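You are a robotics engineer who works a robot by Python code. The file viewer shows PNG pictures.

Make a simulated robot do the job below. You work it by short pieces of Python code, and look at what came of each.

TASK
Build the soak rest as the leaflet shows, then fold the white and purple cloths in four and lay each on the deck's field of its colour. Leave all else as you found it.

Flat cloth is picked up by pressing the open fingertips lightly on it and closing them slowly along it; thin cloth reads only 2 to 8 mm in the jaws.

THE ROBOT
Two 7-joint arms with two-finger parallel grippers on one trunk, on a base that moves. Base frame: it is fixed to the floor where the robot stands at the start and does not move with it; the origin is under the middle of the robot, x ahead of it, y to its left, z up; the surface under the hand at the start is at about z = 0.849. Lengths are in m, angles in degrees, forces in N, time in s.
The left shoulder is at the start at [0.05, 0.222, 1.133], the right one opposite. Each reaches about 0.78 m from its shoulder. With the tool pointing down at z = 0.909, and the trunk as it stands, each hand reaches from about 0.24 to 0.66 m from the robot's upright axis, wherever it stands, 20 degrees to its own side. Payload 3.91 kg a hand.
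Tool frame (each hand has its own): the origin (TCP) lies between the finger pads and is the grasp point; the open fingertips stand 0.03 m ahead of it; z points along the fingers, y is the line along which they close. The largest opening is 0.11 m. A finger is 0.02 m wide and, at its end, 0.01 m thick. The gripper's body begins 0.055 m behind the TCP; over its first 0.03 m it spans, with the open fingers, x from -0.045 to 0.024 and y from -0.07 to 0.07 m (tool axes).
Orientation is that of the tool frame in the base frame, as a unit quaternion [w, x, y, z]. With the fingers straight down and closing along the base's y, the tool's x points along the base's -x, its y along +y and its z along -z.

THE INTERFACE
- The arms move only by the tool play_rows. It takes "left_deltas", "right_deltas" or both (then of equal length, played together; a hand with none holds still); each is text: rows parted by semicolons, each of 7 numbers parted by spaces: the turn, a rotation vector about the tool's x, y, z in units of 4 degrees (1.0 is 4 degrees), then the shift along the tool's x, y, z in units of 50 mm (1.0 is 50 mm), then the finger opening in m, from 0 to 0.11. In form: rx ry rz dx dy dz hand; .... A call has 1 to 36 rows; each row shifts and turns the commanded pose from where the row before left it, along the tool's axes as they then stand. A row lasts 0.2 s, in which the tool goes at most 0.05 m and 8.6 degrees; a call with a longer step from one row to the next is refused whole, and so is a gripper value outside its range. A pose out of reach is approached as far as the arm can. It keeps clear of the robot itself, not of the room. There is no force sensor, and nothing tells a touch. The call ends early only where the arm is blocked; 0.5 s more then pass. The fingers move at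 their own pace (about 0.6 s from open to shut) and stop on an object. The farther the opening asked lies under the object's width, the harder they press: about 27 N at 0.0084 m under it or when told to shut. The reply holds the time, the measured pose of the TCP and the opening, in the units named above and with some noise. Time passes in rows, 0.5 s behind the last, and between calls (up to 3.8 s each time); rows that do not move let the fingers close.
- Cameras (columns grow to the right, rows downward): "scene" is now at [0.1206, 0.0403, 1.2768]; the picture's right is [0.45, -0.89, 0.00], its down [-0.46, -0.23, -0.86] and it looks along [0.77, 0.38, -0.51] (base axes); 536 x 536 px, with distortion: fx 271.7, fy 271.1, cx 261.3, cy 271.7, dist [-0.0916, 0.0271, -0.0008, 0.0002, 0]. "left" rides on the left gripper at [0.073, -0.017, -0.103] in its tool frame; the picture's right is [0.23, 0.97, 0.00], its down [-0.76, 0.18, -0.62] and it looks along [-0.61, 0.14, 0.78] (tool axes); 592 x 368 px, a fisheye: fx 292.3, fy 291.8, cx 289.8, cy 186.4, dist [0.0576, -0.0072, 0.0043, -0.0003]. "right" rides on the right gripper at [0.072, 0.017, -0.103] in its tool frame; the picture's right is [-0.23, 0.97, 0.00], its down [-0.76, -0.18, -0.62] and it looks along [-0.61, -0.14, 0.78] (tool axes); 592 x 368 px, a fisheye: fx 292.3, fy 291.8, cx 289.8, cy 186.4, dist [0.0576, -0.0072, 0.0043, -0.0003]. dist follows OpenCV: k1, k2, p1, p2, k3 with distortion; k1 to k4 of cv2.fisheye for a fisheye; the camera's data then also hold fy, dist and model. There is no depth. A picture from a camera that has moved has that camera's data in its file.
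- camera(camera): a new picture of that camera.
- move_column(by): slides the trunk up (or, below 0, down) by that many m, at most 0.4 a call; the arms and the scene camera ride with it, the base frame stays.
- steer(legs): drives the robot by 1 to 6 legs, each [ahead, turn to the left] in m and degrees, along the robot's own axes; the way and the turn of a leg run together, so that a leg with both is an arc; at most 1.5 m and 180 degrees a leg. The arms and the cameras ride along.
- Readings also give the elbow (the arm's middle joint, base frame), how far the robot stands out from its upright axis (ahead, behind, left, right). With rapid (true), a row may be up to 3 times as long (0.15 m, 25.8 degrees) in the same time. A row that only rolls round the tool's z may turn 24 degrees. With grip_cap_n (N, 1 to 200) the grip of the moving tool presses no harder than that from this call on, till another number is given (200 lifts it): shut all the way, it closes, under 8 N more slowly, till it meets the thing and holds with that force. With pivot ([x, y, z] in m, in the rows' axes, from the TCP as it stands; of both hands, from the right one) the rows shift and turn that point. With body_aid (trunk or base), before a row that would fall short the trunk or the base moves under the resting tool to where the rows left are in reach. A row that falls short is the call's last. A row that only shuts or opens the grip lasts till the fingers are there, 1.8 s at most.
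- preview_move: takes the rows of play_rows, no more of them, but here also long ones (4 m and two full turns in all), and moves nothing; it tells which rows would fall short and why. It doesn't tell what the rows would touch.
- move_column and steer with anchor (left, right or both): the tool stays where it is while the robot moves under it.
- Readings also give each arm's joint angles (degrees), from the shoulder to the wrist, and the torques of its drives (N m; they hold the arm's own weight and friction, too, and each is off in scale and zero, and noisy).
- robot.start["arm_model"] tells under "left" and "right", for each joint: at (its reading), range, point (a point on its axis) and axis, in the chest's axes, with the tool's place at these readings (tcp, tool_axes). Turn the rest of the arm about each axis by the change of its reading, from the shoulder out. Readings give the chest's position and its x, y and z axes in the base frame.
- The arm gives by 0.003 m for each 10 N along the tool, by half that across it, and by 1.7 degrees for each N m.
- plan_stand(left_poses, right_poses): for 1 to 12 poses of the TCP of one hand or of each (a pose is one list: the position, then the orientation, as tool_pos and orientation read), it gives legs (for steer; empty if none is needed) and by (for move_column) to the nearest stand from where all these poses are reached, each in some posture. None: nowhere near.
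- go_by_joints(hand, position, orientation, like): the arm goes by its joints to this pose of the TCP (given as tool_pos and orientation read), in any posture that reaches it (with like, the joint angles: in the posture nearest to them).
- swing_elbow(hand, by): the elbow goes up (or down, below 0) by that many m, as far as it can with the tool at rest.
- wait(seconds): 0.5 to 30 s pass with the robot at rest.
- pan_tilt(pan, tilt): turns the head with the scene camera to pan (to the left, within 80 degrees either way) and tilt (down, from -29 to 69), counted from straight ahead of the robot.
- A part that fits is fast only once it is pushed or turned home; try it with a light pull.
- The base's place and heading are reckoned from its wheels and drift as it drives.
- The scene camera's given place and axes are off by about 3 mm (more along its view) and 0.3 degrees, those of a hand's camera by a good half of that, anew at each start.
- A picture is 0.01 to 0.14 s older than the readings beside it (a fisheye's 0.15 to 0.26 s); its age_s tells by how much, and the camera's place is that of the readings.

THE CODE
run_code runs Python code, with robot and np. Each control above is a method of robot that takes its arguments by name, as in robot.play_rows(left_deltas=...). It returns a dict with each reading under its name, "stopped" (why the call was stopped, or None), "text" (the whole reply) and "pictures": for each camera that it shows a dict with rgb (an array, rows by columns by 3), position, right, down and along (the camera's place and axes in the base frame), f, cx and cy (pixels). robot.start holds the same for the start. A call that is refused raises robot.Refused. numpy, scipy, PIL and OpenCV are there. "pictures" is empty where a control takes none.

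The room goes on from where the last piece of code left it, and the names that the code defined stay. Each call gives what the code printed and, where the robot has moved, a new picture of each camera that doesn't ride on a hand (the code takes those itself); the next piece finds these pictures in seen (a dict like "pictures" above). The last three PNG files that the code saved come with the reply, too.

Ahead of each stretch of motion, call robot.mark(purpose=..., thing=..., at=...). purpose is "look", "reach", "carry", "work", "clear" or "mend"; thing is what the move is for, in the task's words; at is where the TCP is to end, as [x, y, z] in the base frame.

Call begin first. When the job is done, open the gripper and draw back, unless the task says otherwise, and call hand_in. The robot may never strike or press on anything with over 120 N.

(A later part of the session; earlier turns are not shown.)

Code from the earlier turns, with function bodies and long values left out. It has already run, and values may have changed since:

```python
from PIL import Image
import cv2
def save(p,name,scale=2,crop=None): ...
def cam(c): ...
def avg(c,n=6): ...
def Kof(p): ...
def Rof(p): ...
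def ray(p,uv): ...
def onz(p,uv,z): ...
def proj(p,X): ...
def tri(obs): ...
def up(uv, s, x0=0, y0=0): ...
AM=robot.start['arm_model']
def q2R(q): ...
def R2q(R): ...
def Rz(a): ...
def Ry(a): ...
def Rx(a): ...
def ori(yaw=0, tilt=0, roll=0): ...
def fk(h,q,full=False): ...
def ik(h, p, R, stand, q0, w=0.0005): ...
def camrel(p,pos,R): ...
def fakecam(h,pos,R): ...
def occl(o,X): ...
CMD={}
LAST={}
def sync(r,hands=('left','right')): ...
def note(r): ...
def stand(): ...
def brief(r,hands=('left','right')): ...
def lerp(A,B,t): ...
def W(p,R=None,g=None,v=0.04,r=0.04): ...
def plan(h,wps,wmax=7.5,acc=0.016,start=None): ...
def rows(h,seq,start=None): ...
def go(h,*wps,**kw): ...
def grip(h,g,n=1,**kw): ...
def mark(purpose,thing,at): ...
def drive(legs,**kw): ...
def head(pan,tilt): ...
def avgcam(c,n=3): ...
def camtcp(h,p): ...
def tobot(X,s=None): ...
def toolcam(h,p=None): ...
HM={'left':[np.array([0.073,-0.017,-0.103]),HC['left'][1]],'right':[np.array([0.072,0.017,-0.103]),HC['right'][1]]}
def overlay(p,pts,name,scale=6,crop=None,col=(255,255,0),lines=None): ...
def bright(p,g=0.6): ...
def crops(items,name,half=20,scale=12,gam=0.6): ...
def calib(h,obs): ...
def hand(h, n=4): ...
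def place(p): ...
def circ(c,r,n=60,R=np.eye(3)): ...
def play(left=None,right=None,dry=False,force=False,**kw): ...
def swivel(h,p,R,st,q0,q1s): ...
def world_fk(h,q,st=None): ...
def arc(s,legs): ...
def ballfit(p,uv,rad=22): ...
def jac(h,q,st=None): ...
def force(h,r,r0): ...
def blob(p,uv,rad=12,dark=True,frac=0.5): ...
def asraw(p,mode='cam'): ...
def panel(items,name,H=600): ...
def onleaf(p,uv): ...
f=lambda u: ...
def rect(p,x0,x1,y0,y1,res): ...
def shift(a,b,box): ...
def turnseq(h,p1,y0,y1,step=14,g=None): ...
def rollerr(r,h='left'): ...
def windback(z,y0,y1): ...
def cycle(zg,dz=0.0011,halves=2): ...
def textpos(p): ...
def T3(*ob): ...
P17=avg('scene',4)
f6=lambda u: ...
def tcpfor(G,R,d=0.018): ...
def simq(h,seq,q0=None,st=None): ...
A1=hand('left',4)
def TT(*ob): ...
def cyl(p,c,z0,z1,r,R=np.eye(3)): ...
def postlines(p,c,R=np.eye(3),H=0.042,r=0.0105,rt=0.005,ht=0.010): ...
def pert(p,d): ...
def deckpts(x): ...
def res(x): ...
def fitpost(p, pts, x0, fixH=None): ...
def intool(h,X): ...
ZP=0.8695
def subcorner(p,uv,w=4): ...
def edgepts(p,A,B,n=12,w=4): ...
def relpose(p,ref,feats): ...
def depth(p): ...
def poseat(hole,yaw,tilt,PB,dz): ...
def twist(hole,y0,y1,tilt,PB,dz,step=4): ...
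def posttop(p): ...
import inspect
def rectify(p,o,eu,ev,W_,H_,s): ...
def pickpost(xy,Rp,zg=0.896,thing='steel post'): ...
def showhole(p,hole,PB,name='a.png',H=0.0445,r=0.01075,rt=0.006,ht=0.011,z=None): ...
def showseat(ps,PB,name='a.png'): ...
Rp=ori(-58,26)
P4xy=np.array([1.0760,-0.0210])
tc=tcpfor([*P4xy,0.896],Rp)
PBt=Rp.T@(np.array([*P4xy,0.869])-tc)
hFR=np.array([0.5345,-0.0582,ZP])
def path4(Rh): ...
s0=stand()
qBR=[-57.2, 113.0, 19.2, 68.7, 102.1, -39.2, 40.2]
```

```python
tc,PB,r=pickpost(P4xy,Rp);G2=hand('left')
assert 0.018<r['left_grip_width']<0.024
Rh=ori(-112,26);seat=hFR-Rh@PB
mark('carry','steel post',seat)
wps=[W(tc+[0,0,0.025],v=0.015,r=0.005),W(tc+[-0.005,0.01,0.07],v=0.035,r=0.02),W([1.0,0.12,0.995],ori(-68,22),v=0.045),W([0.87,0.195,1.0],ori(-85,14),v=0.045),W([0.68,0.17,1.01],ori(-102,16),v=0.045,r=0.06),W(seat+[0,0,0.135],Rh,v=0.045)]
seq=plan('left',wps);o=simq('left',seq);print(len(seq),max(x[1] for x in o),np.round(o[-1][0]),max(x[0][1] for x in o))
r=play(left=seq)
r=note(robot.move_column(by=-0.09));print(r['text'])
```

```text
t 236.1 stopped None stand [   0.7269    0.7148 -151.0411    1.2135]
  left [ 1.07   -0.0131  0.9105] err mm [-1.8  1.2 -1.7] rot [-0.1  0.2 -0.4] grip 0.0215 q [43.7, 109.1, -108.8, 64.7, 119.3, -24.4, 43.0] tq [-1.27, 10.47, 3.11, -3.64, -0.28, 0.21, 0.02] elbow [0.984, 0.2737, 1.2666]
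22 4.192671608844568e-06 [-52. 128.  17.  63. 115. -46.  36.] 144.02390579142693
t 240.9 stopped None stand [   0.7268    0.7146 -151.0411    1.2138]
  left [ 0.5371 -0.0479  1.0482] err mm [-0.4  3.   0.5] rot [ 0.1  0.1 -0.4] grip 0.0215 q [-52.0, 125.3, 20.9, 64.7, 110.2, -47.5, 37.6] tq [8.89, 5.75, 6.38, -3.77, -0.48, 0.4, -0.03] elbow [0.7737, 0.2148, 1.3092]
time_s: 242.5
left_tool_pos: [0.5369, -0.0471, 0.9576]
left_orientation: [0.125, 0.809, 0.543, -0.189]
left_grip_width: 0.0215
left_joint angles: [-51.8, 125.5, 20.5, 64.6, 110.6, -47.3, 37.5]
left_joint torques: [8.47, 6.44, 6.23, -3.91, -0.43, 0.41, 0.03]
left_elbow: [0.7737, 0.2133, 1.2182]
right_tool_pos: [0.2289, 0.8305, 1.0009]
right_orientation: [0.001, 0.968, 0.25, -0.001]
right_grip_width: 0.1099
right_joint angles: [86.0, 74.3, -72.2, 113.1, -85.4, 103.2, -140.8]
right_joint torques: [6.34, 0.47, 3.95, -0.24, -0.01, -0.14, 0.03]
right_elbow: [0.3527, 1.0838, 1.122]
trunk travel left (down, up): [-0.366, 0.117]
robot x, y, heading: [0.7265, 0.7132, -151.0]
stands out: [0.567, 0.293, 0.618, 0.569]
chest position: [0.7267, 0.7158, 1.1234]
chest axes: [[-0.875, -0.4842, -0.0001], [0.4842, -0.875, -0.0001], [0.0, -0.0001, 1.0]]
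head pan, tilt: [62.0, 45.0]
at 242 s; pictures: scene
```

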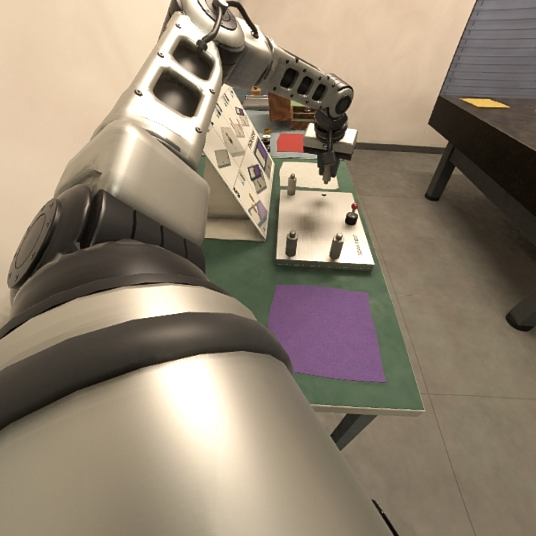

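```python
for h in ('left','right'): CMD[h]=(CMD[h][0]-[0,0,0.09],CMD[h][1])
rh=dict(LAST);brief(LAST)
G3=hand('left')
hh=showhole(G3,hFR,PB)
Image.fromarray(G3['rgb']).resize((1184,736),Image.BICUBIC).save('b.png')
```

```text
t 242.5 stopped None stand [   0.7267    0.7158 -151.0411    1.1234]
  left [ 0.5369 -0.0471  0.9576] err mm [-0.6  3.8 -0.1] rot [-0.1  0.2 -0.3] grip 0.0215 q [-51.8, 125.5, 20.5, 64.6, 110.6, -47.3, 37.5] tq [8.47, 6.44, 6.23, -3.91, -0.43, 0.41, 0.03] elbow [0.7737, 0.2133, 1.2182]
  right [0.2289 0.8305 1.0009] err mm [ 0.2 -0.4  1.6] rot [-0.1  0.1 -0. ] grip 0.1099 q [86.0, 74.3, -72.2, 113.1, -85.4, 103.2, -140.8] tq [6.34, 0.47, 3.95, -0.24, -0.01, -0.14, 0.03] elbow [0.3527, 1.0838, 1.122]
hole [ 0.5343 -0.0593  0.8695] [15.5 20. ] post base [ 0.5345 -0.0582  0.9145]
at 242 s; pictures: a.png, b.png
```

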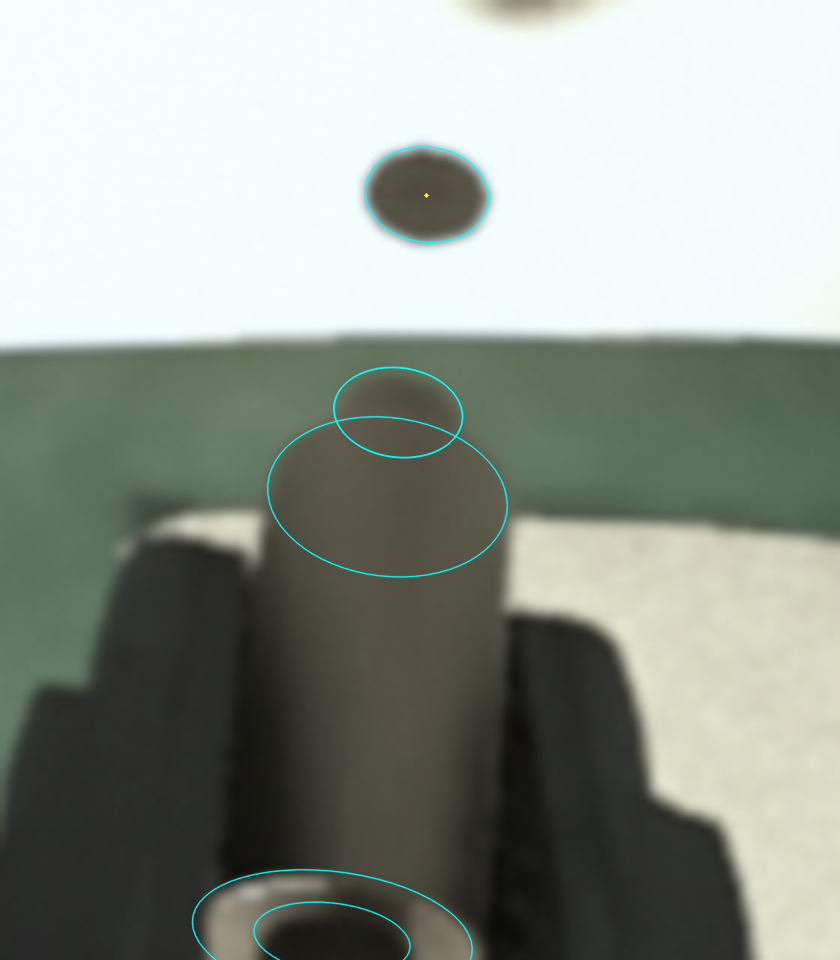

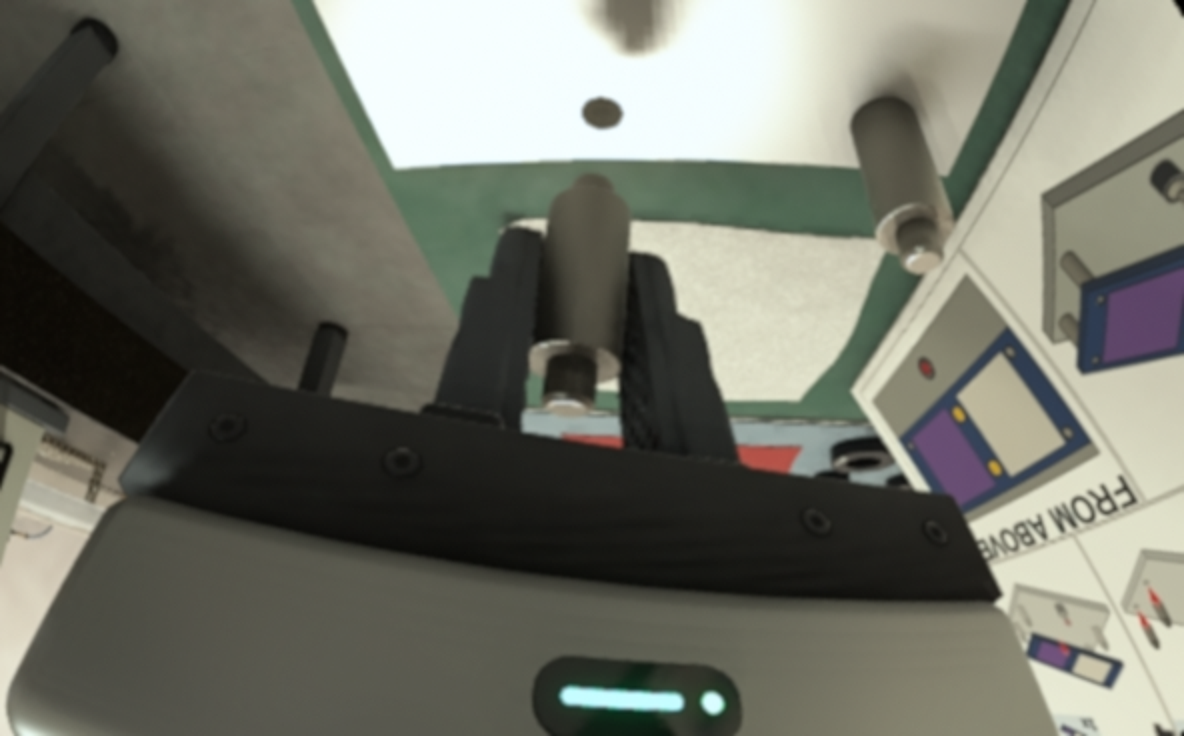

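```python
hFR=np.array([0.5343,-0.0590,ZP]);seat=hFR-Rh@PB
mark('carry','steel post',seat)
r=go('left',W(seat+[0,0,0.03],v=0.01))
G4=hand('left');hh=showhole(G4,hFR,PB)
if np.linalg.norm(hh-hFR)<0.003:
    hFR=hh+[0.0002,0.0004,0];seat=hFR-Rh@PB
    r=go('left',W(seat+[0,0,0.017],v=0.008,r=0.003),W(seat+[0,0,0.002],v=0.005))
    G5=hand('left');showseat([G4,G5],PB,'b.png')
```

```text
t 243.3 stopped None stand [   0.7266    0.7157 -151.0411    1.1234]
  left [ 0.5387 -0.048   0.9423] err mm [ 1.4  3.7 -0.4] rot [ 0.1 -0.  -0.2] grip 0.0215 q [-54.0, 125.4, 20.7, 64.5, 110.4, -45.4, 38.0] tq [8.83, 5.46, 5.88, -3.6, -0.42, 0.41, -0.03] elbow [0.7666, 0.2123, 1.2133]
hole [ 0.5341 -0.0592  0.8695] [15.5 21. ] post base [ 0.5343 -0.059   0.8995]
t 244.6 stopped None stand [   0.7268    0.7175 -151.0333    1.1237]
  left [ 0.538  -0.0477  0.9225] err mm [0.7 3.7 7.8] rot [-0.5  0.4 -0.5] grip 0.0215 q [-57.3, 125.6, 20.9, 64.3, 109.8, -42.1, 39.3] tq [4.8, 3.87, 3.32, -0.08, 0.6, 0.09, 0.08] elbow [0.7656, 0.2103, 1.2046]
at 245 s; pictures: scene, a.png, b.png
```

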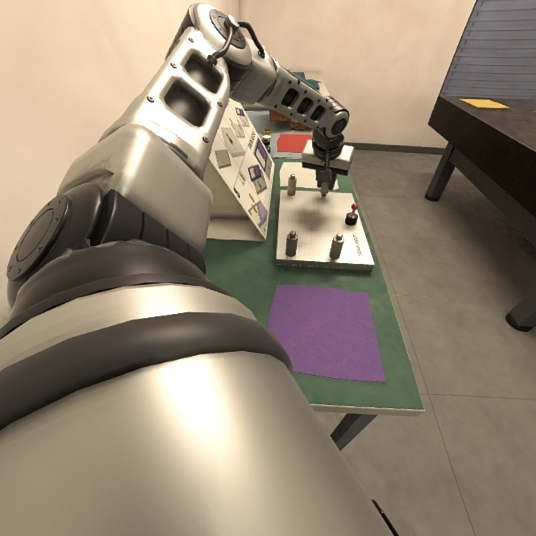

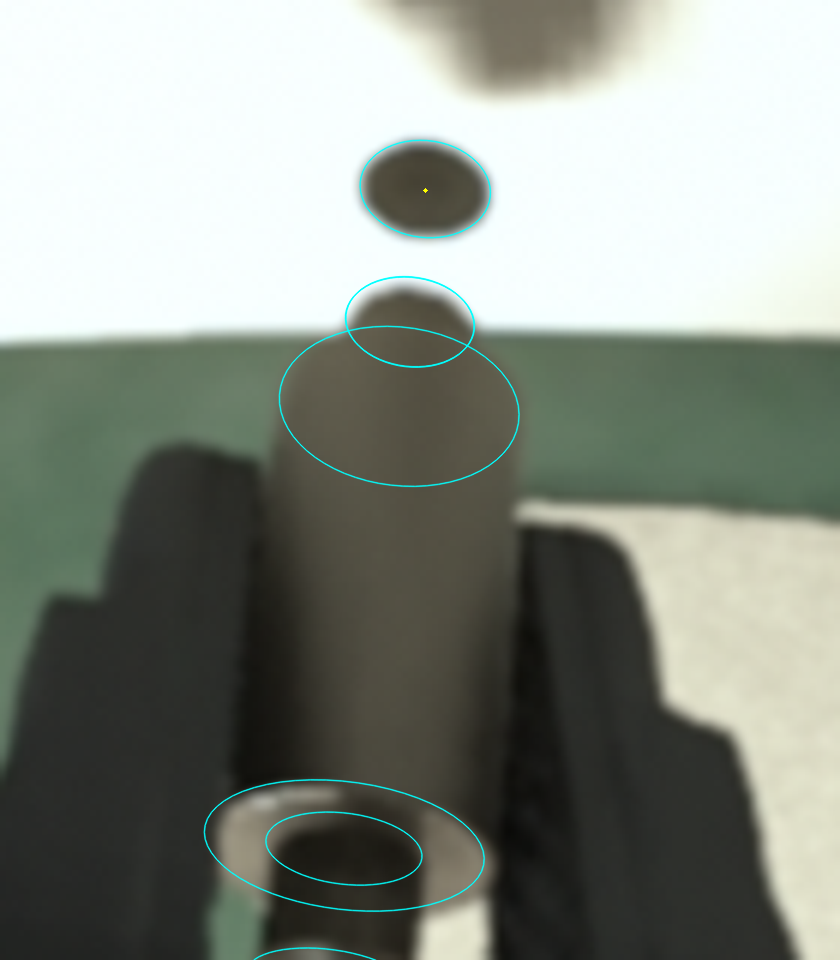

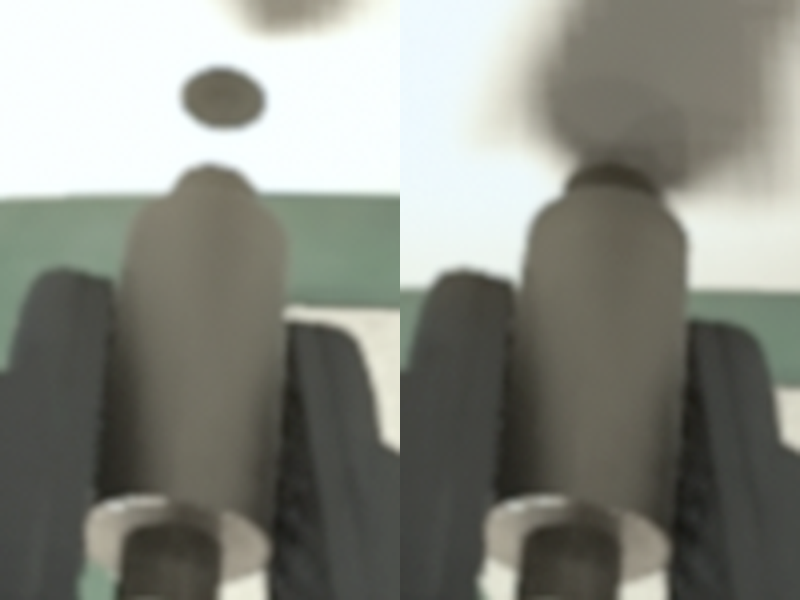

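```python
G6=hand('left',8)
c=proj(G4,G4['cmd'][0]+G4['cmd'][1]@PB-[0,0,0.011]);print(c)
c=c.astype(int)
def stretch(p,box,s=14,lo=None,hi=None):
    im=p['rgb'][box[1]:box[3],box[0]:box[2]].astype(float).mean(2)
    im=cv2.resize(im,None,fx=s,fy=s,interpolation=cv2.INTER_CUBIC)
    lo=np.percentile(im,0.5) if lo is None else lo;hi=np.percentile(im,70) if hi is None else hi
    return (np.clip((im-lo)/(hi-lo),0,1)*255).astype(np.uint8)
box=(c[0]-22,c[1]-22,c[0]+22,c[1]+18)
Image.fromarray(np.hstack([stretch(G4,box,hi=200),stretch(G6,box,hi=110)])).save('a.png')
# where does the hole lie relative to the hand, going by the plate's far edge and the third post
Image.fromarray(G6['rgb']).resize((1184,736),Image.BICUBIC).save('b.png')
```

```text
[295.8043  92.3511]
at 245 s; pictures: a.png, b.png
```

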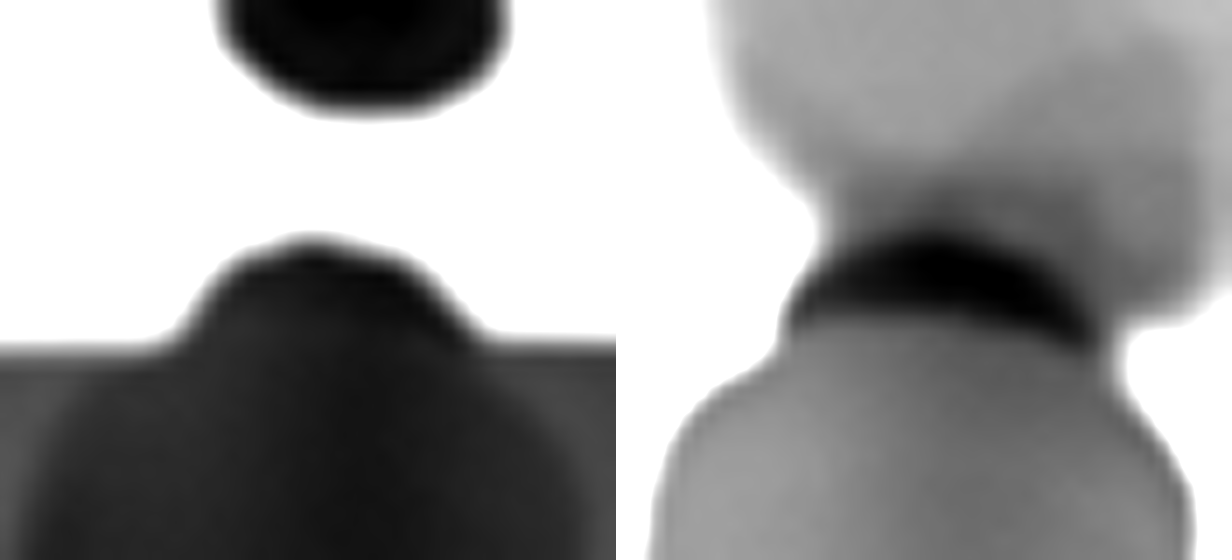

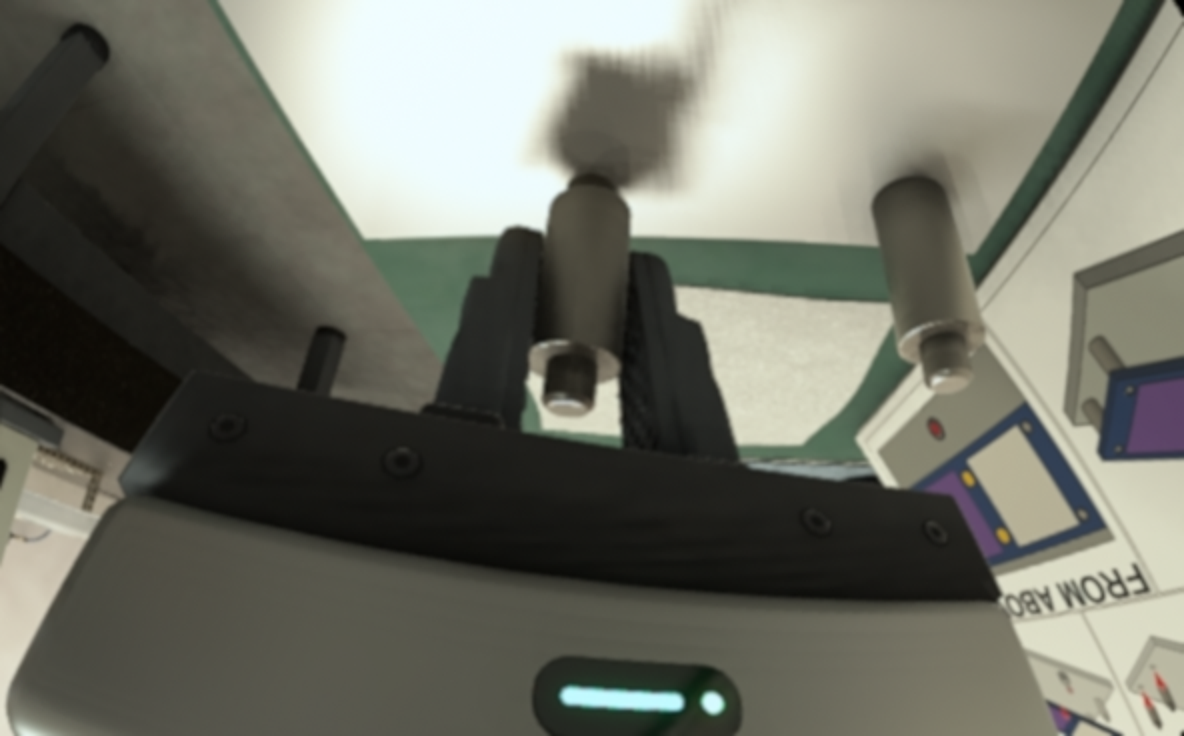

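```python
fw=np.array([np.cos(np.radians(-112)),np.sin(np.radians(-112)),0])
s2=seat+0.0014*fw
mark('mend','steel post',s2)
r=play(left=[(seat+[0,0,0.008],Rh,0.0),(seat+[0,0,0.0105],Rh,0.0),(s2+[0,0,0.0105],Rh,0.0),(s2+[0,0,0.009],Rh,0.0),(s2+[0,0,0.006],Rh,0.0),(s2+[0,0,0.004],Rh,0.0)])
G7=hand('left',8);showseat([G6,G7],PB,'b.png')
```

```text
t 246.1 stopped None stand [   0.726     0.7142 -151.0411    1.1236]
  left [ 0.5361 -0.0477  0.9185] err mm [-0.6  5.   1.8] rot [-0.4  0.2 -0.4] grip 0.0215 q [-58.0, 125.6, 21.2, 64.0, 109.9, -41.8, 39.1] tq [7.89, 4.72, 5.74, -2.63, 0.42, -0.22, -0.05] elbow [0.7631, 0.2123, 1.2008]
at 246 s; pictures: scene, b.png
```

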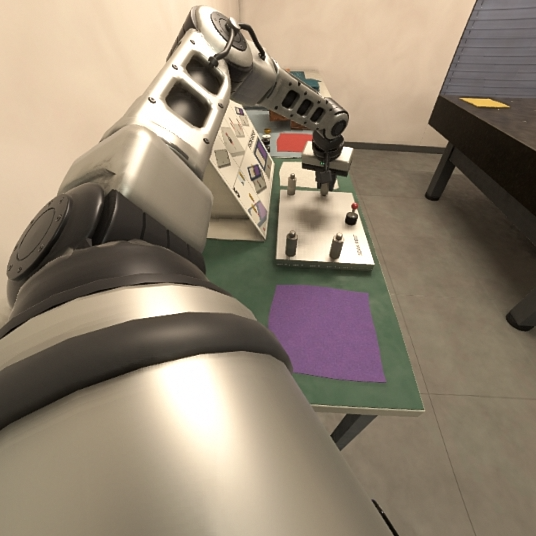

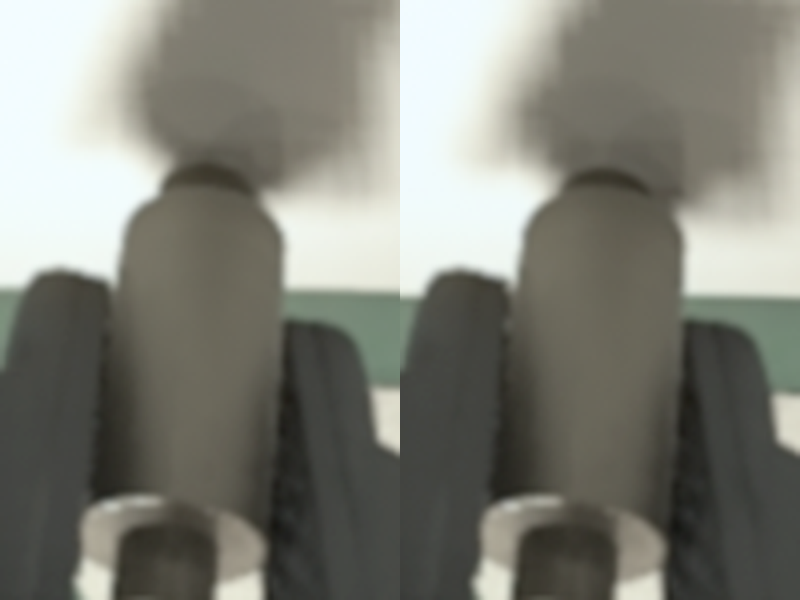

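```python
s3=seat+0.0007*fw
mark('work','steel post',s3)
r=play(left=[(s3+[0,0,0.002],Rh,0.0),(s3+[0,0,-0.001],Rh,0.0),(s3+[0,0,-0.003],Rh,0.0)])
G8=hand('left',8);showseat([G7,G8],PB,'b.png')
```

```text
t 246.8 stopped None stand [   0.7272    0.7163 -151.0333    1.1237]
  left [ 0.5364 -0.0492  0.9118] err mm [-0.6  2.9  2.1] rot [-0.5  0.2 -0.2] grip 0.0215 q [-59.3, 125.8, 21.6, 63.4, 110.2, -41.3, 39.1] tq [7.67, 5.27, 4.78, -1.36, 0.51, -0.08, 0.06] elbow [0.7611, 0.2094, 1.1967]
at 247 s; pictures: scene, b.png
```

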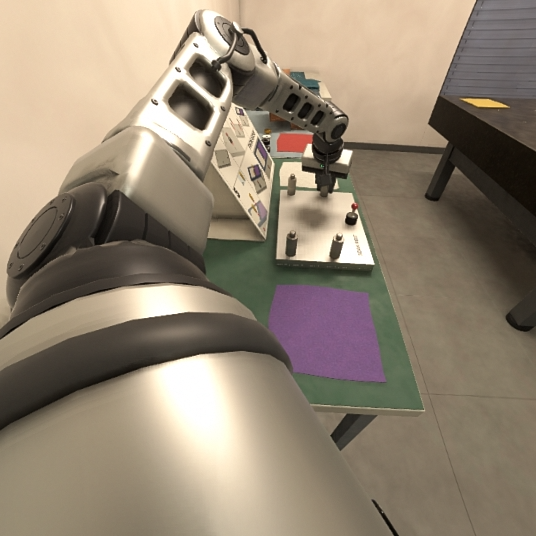

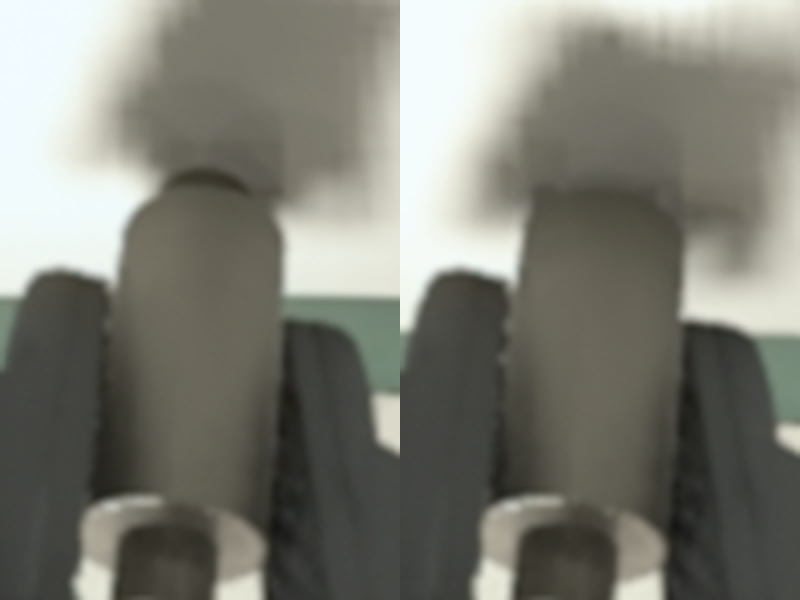

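```python
r=play(left=[(s3+[0,0,-0.005],Rh,0.0),(s3+[0,0,-0.0075],Rh,0.0)])
G9=hand('left',4)
mark('clear','steel post',s3)
r=play(left=[(s3+[0,0,-0.001],Rh,0.0)],show=False);r=grip('left',0.04,1)
G10=hand('left',6);showseat([G8,G9,G10],PB,'b.png')
Image.fromarray(G10['rgb']).resize((1184,736),Image.BICUBIC).save('a.png')
tcam=dict(G10);tcam['position']=HM['left'][0];tcam['right'],tcam['down'],tcam['along']=HM['left'][1].T
for uv in [(195,372),(952,495),(120,485),(1000,598),(125,497),(990,604),(8,690),(1058,735)]:
    d=ray(tcam,np.array(uv)/2)[0];o_=tcam['position']
    print(uv,'x=.024:',np.round(o_+d*(0.024-o_[0])/d[0],4),' z=-.055:',np.round(o_+d*(-0.055-o_[2])/d[2],4))
print({k:(np.round(v,3).tolist() if k!='range' else '') for k,v in AM['left'].items()})
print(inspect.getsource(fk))
```

```text
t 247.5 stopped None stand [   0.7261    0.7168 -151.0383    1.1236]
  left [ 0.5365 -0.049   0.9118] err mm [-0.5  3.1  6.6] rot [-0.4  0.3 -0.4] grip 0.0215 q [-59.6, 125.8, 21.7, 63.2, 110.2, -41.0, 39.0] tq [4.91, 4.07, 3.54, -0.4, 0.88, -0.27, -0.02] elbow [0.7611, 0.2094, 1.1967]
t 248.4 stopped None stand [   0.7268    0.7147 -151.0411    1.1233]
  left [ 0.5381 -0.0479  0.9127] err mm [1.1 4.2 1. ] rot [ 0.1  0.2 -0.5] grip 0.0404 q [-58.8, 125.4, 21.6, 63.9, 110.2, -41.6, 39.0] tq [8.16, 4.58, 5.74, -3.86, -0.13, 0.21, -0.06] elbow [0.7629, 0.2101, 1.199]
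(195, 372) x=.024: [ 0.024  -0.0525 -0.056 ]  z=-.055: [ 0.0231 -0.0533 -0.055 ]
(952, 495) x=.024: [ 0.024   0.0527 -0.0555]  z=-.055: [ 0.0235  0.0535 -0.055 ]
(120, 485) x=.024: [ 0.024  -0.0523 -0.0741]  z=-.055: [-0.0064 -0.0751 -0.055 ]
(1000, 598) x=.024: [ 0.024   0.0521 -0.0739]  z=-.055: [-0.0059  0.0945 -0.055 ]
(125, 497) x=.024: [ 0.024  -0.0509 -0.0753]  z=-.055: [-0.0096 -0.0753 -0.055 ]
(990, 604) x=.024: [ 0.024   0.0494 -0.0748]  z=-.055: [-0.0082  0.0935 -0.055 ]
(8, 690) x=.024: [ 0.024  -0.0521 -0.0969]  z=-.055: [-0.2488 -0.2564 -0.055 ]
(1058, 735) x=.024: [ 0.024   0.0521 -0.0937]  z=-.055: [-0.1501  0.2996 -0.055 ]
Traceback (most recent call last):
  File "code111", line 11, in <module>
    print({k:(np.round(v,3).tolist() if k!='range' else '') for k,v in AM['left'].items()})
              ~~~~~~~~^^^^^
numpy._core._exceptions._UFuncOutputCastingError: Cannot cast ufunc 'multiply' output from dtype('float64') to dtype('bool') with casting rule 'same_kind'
at 248 s; pictures: scene, b.png, a.png
```

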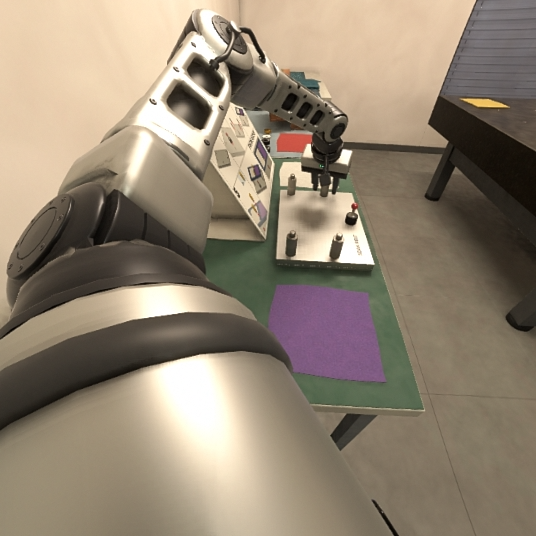

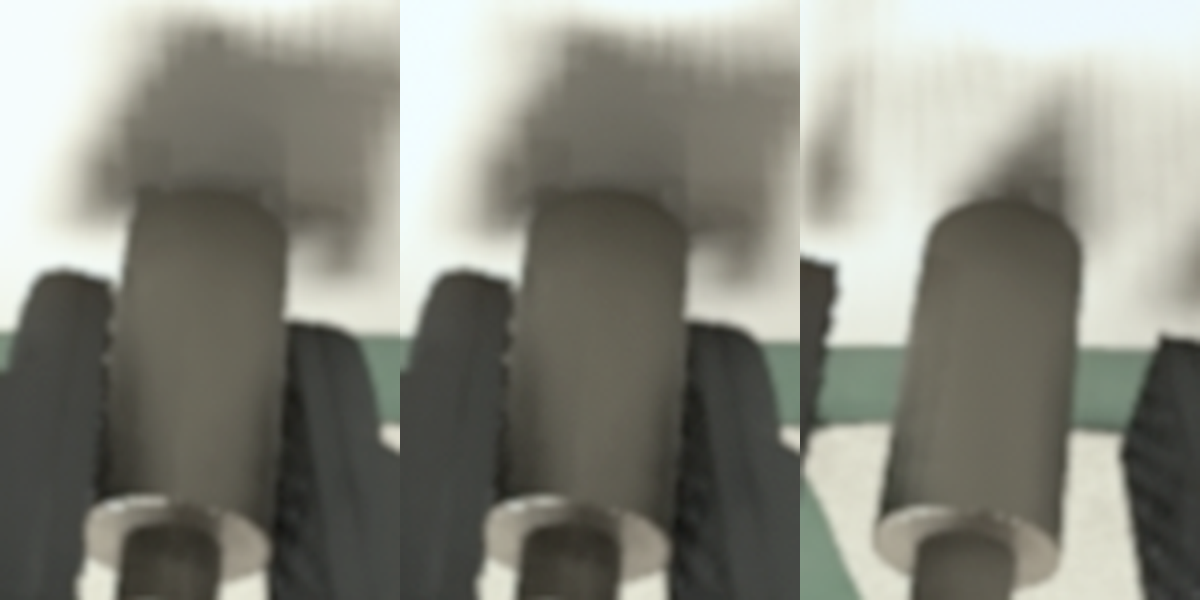

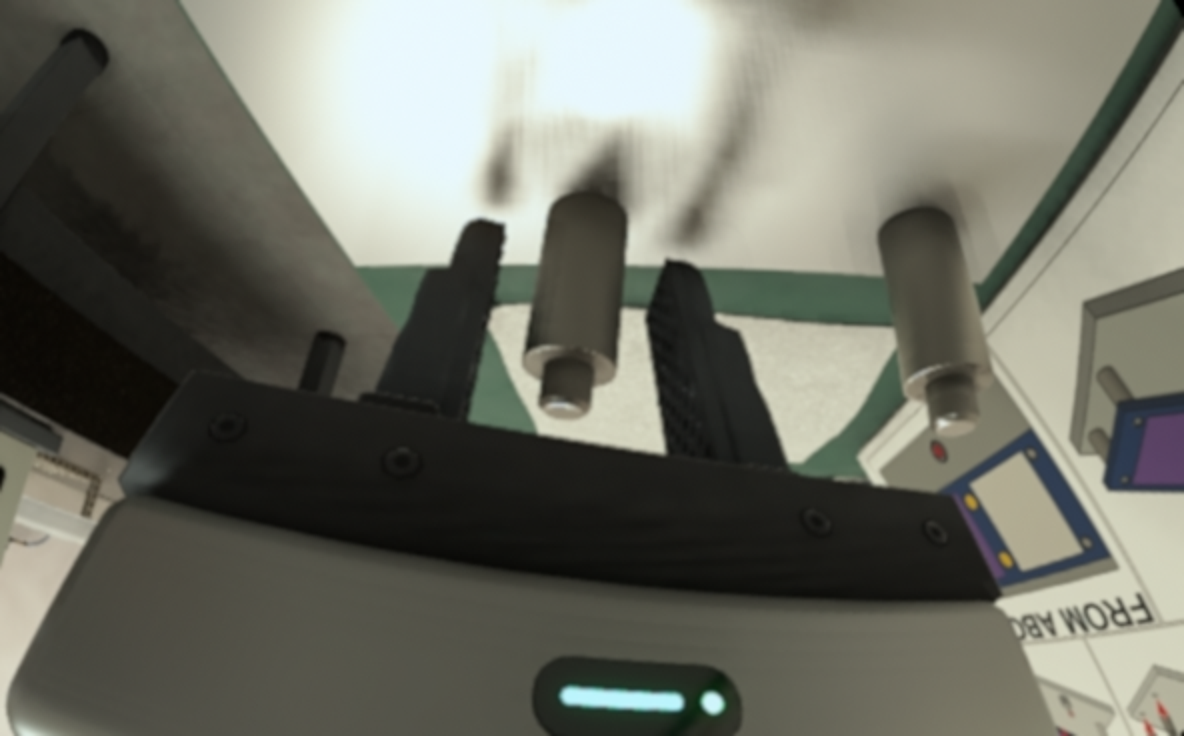

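```python
for uv in [(472,220),(505,225),(452,268),(428,268),(378,392),(362,398),(466,420),(668,260),(700,266),(716,320),(738,328),(790,465),(710,460)]:
    d=ray(tcam,np.array(uv)/2)[0];o_=tcam['position']
    print(uv,'x=.01:',np.round(o_+d*(0.01-o_[0])/d[0],4))
for k,v in AM['left'].items(): print(k,v)
Image.fromarray(bright(G10['rgb']) if False else (255*(G10['rgb'][95:245,170:410]/255.)**0.5).astype(np.uint8)).resize((1200,750),Image.BICUBIC).save('a.png')
Image.fromarray(P17['rgb']).resize((1072,1072),Image.BICUBIC).save('b.png')
Image.fromarray(A1['rgb']).resize((1184,736),Image.BICUBIC).save('z.png')
```

```text
(472, 220) x=.01: [ 0.01   -0.0289  0.0281]
(505, 225) x=.01: [ 0.01   -0.0207  0.0288]
(452, 268) x=.01: [ 0.01   -0.0292  0.003 ]
(428, 268) x=.01: [ 0.01   -0.034   0.0012]
(378, 392) x=.01: [ 0.01   -0.0335 -0.0383]
(362, 398) x=.01: [ 0.01   -0.0355 -0.0402]
(466, 420) x=.01: [ 0.01   -0.0192 -0.0409]
(668, 260) x=.01: [0.01   0.0214 0.0286]
(700, 266) x=.01: [0.01   0.0304 0.0295]
(716, 320) x=.01: [0.01   0.0296 0.0036]
(738, 328) x=.01: [0.01   0.0347 0.0022]
(790, 465) x=.01: [ 0.01    0.0353 -0.0392]
(710, 460) x=.01: [ 0.01    0.0199 -0.0408]
at [-7.6, 107.75, 11.23, 122.59, 106.6, -83.28, 34.54]
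range [[-66.0, 170.0], [-23.0, 147.0], [-147.0, 147.0], [2.0, 144.0], [-164.0, 164.0], [-115.0, 115.0], [-172.0, 172.0]]
point [[0.05, 0.1578, 0.0], [0.05, 0.2222, 0.0], [0.0536, 0.3073, 0.027], [0.0819, 0.5045, 0.091], [0.1687, 0.468, 0.0859], [0.329, 0.3577, 0.063], [0.329, 0.3577, 0.008]]
axis [[0.0, -1.0, 0.0], [0.9912, 0.0, -0.1322], [-0.0403, -0.9524, -0.3021], [0.0695, 0.299, -0.9517], [-0.8181, 0.563, 0.1171], [-0.5669, -0.8238, -0.0001], [0.0, -0.0001, 1.0]]
slides [False, False, False, False, False, False, False]
tcp [0.329, 0.3578, -0.127]
tool_axes [[-1.0, -0.0001, 0.0], [-0.0001, 1.0, 0.0001], [0.0, 0.0001, -1.0]]
at 248 s; pictures: a.png, b.png, z.png
```

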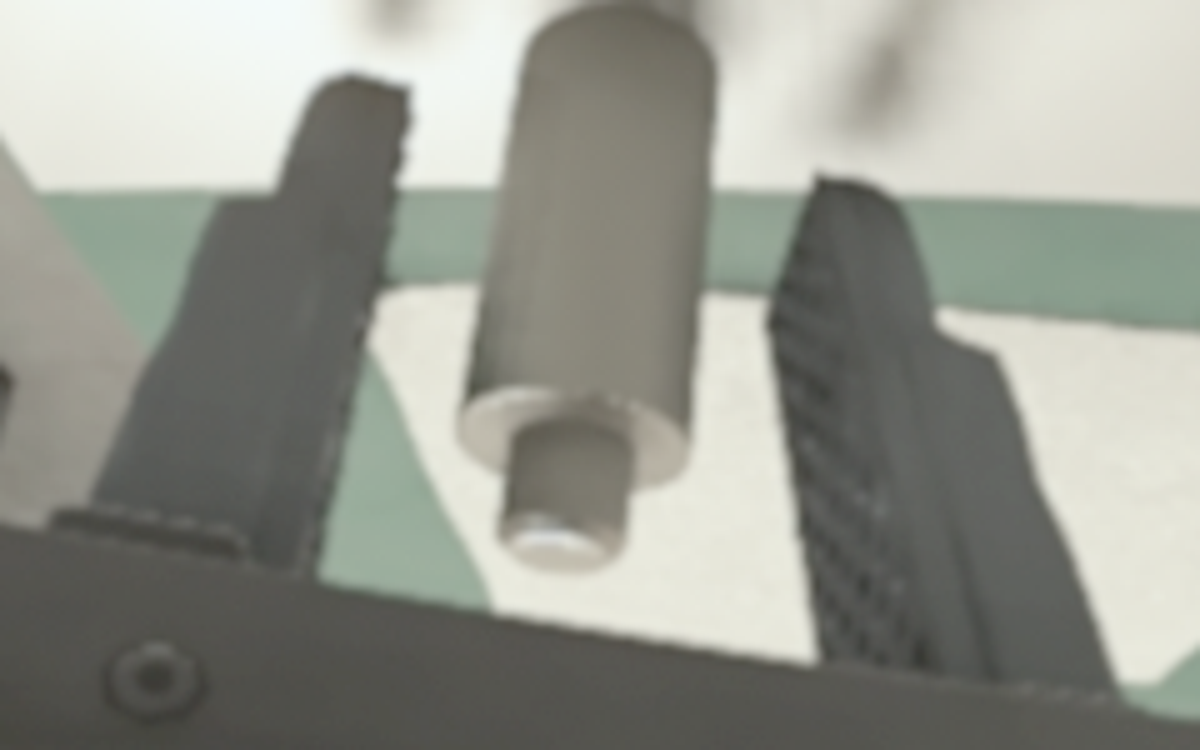

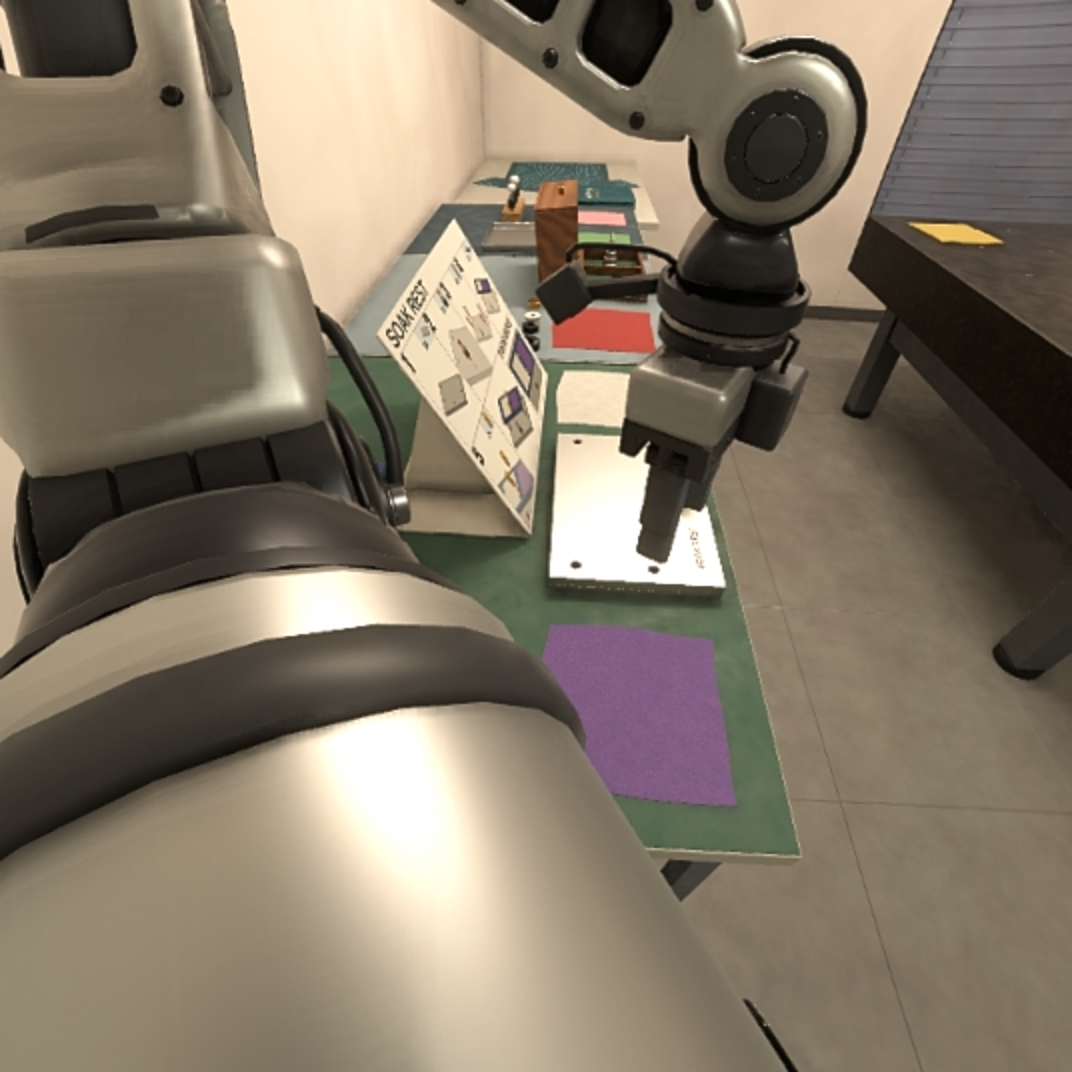

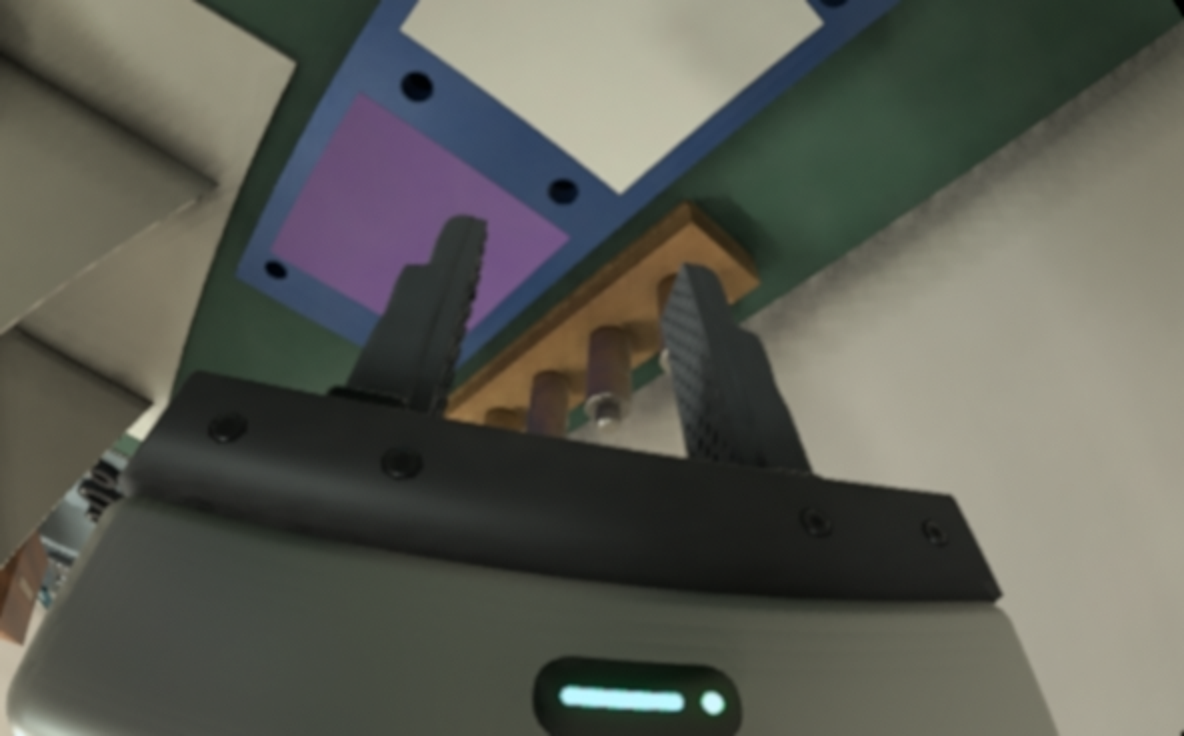

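```python
def mkarm(h):
    m=AM[h];ax=np.array(m['axis'],float);ax/=np.linalg.norm(ax,axis=1)[:,None]
    K=[np.array([[0,-a[2],a[1]],[a[2],0,-a[0]],[-a[1],a[0],0]]) for a in ax]
    return dict(ax=ax,K=K,K2=[k@k for k in K],pt=np.array(m['point'],float),at=np.array(m['at'],float),tcp=np.array(m['tcp'],float),T=np.array(m['tool_axes'],float).T,lo=np.array(m['range'])[:,0],hi=np.array(m['range'])[:,1])
ARM={h:mkarm(h) for h in ('left','right')};I3=np.eye(3)
def fkj(h,q):
    m=ARM[h];R=I3;t=np.zeros(3);P=np.empty((7,3));A=np.empty((7,3));d=np.radians(q-m['at']);s=np.sin(d);c=1-np.cos(d)
    for i in range(7):
        p=m['pt'][i];P[i]=R@p+t;A[i]=R@m['ax'][i]
        R=R@(I3+s[i]*m['K'][i]+c[i]*m['K2'][i]);t=P[i]-R@p
    x=R@m['tcp']+t;v=x-P
    J=np.vstack([(A[:,[1,2,0]]*v[:,[2,0,1]]-A[:,[2,0,1]]*v[:,[1,2,0]]).T,A.T*0.25])
    return x,R@m['T'],P,J
def lg(M):
    w=np.array([M[2,1]-M[1,2],M[0,2]-M[2,0],M[1,0]-M[0,1]])/2;s=np.linalg.norm(w);a=np.arctan2(s,(np.trace(M)-1)/2)
    return w*(a/s) if s>1e-9 else w
def fik(h,p,R,st,q,it=8,avoid=15):
    m=ARM[h];Rc=Rz(st[2]);c=np.array([st[0],st[1],st[3]]);pl=Rc.T@(p-c);Rl=Rc.T@R;q=np.array(q,float)
    for k in range(it):
        x,B,P,J=fkj(h,q);e=np.r_[pl-x,0.25*lg(Rl@B.T)]
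        Ji=J.T@np.linalg.inv(J@J.T+1e-4*np.eye(6))
        g=np.radians(np.clip(m['lo']+avoid-q,0,None)-np.clip(q-m['hi']+avoid,0,None))*(0.5 if k<it-3 else 0)
        dq=np.degrees(Ji@e+g-Ji@(J@g));mx=abs(dq).max()
        if mx>25:dq*=25/mx
        q=np.clip(q+dq,m['lo']+1,m['hi']-1)
    x,B,P,J=fkj(h,q)
    return q,np.linalg.norm(np.r_[pl-x,0.25*lg(Rl@B.T)]),P@Rc.T+c,min((q-m['lo']).min(),(m['hi']-q).min()),np.linalg.svd(J,compute_uv=False)[-1]
def sols(h,p,R,st,n=30,seed=0):
    rs=np.random.RandomState(seed);m=ARM[h];o=[]
    for i in range(n):
        r=fik(h,p,R,st,rs.uniform(m['lo']+10,m['hi']-10),it=30)
        if r[1]<1e-3 and all(abs(r[0]-x[0]).max()>20 for x in o):o.append(r)
    return o
def track(h,seq,st,q):
    o=[]
    for s in seq:
        r=fik(h,s[0],s[1],st,q,it=6);q=r[0];o.append(r)
    return o
def edgeR(yaw,pitch,opt):
    z=Rz(yaw)@Ry(pitch)@np.array([1,0,0.]);u=Rz(yaw)@Ry(pitch)@np.array([0,0,1.]);y=u if opt=='B' else -u
    return np.c_[np.cross(y,z),y,z]
dd=np.array([np.cos(np.radians(-94.2)),np.sin(np.radians(-94.2)),0])
Tp=np.array([0.9747,0.1384,0.922])-dd*(0.146-0.015)
Cs=np.array([0.5876,0.0648,0.920]);Ts=Cs-dd*(0.146-0.015)
print(Tp,Ts,edgeR(-94.2,0,'B'))
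def deckpath(opt,over=False):
    R0=edgeR(-94.2,4,opt);R1=edgeR(-94.2,10,opt);R2=edgeR(-93.8,0,opt)
    if over: mid=[W(Tp+[0,0,0.24],R2),W(Ts+[0.05,0.03,0.24],R2)]
    else: mid=[W(Tp+[0,0.0,0.04],R2),W(Tp+[-0.02,0.17,0.05],R2),W(Ts+[0.03,0.24,0.05],R2)]
    return plan('left',[W(Tp,R0),W(Tp,R1)]+mid+[W(Ts+[0,0,0.04],R2),W(Ts,R2),W(Ts-0.06*dd,R2)],start=(Tp-0.07*dd+[0,0,0.01],R0,0))
import time;t0=time.time();res=[]
for hd in (-95,-110,-125):
  for d in (0.1,0.17,0.24):
    for z in (1.05,1.13,1.22):
      st=arc((0.7267,0.7147,hd,z),[(-d,0)])
      for opt in 'AB':
        seq=deckpath(opt)
        for s in sols('left',seq[0][0],seq[0][1],st,n=14):
            o=track('left',seq,st,s[0])
            if max(x[1] for x in o)<2e-3:
                E=np.array([x[2][3] for x in o])
                res.append((min(x[3] for x in o),min(x[4] for x in o),hd,d,z,opt,np.round(s[0]),np.round(o[-1][0]),E[:,0].max().round(2),E[:,2].min().round(2),np.linalg.norm(E-[1.15,0.71,1.03],axis=1).min().round(2)))
print(time.time()-t0,len(res))
for r in sorted(res,key=lambda r:-min(r[0],15)-100*r[1])[:25]: print(round(r[0]),round(r[1],3),*r[2:])
```

```text
[0.9843 0.269  0.922 ] [0.5972 0.1954 0.92  ] [[ 0.9973  0.     -0.0732]
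 [-0.0732  0.     -0.9973]
 [ 0.      1.      0.    ]]
53.93238854408264 11
8 0.076 -110 0.1 1.22 B [ 30.  77. -93. 120. -56. -80.  41.] [ 38.   3. -71.  66. -56. -75.  11.] 1.21 0.95 0.17
8 0.069 -110 0.1 1.22 B [-16.  72. -41. 120. -62. -68.  34.] [ 26.  -3. -50.  66. -75. -63.   4.] 1.22 0.92 0.06
8 0.059 -125 0.17 1.22 B [-28.  72. -31. 121. -56. -80.  35.] [ 32.   2. -43.  59. -70. -67.   8.] 1.23 0.93 0.1
6 0.08 -125 0.1 1.22 B [-40.  79. -35. 125. -62. -92.  45.] [ 18.   5. -40.  79. -75. -69.   0.] 1.2 0.92 0.11
8 0.055 -125 0.17 1.22 B [-41.  31.   8. 121. -68. -41.  12.] [ 26.  -7. -24.  59. -89. -55.   6.] 1.19 0.93 0.04
8 0.056 -110 0.1 1.22 B [-37.  38.  -0. 120. -70. -35.  15.] [ 20.  -9. -38.  66. -86. -54.   3.] 1.17 0.93 0.02
6 0.042 -95 0.1 1.22 A [  68.   61. -125.  112.  130.   73.   44.] [ 48.  -9. -91.  53. 136.  71.  20.] 1.2 0.99 0.16
6 0.041 -95 0.1 1.22 B [ 41.  66. -92. 112. -55. -63.  36.] [ 45.  -9. -85.  53. -51. -68.  18.] 1.22 0.97 0.09
1 0.063 -125 0.17 1.22 B [ 23.  80. -89. 121. -49. -91.  44.] [ 38.   7. -59.  59. -57. -74.  12.] 1.2 0.95 0.19
2 0.043 -95 0.1 1.22 A [  73.   59. -132.  112.  -49.  -76. -134.] [  57.  -11. -108.   53.  -28.  -77. -152.] 1.2 1.03 0.17
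2 0.038 -95 0.1 1.22 B [-12.  43. -20. 112. -62. -30.   9.] [ 31. -14. -57.  53. -78. -55.  10.] 1.16 0.93 0.04
at 248 s; pictures: none, as the robot has not moved
```

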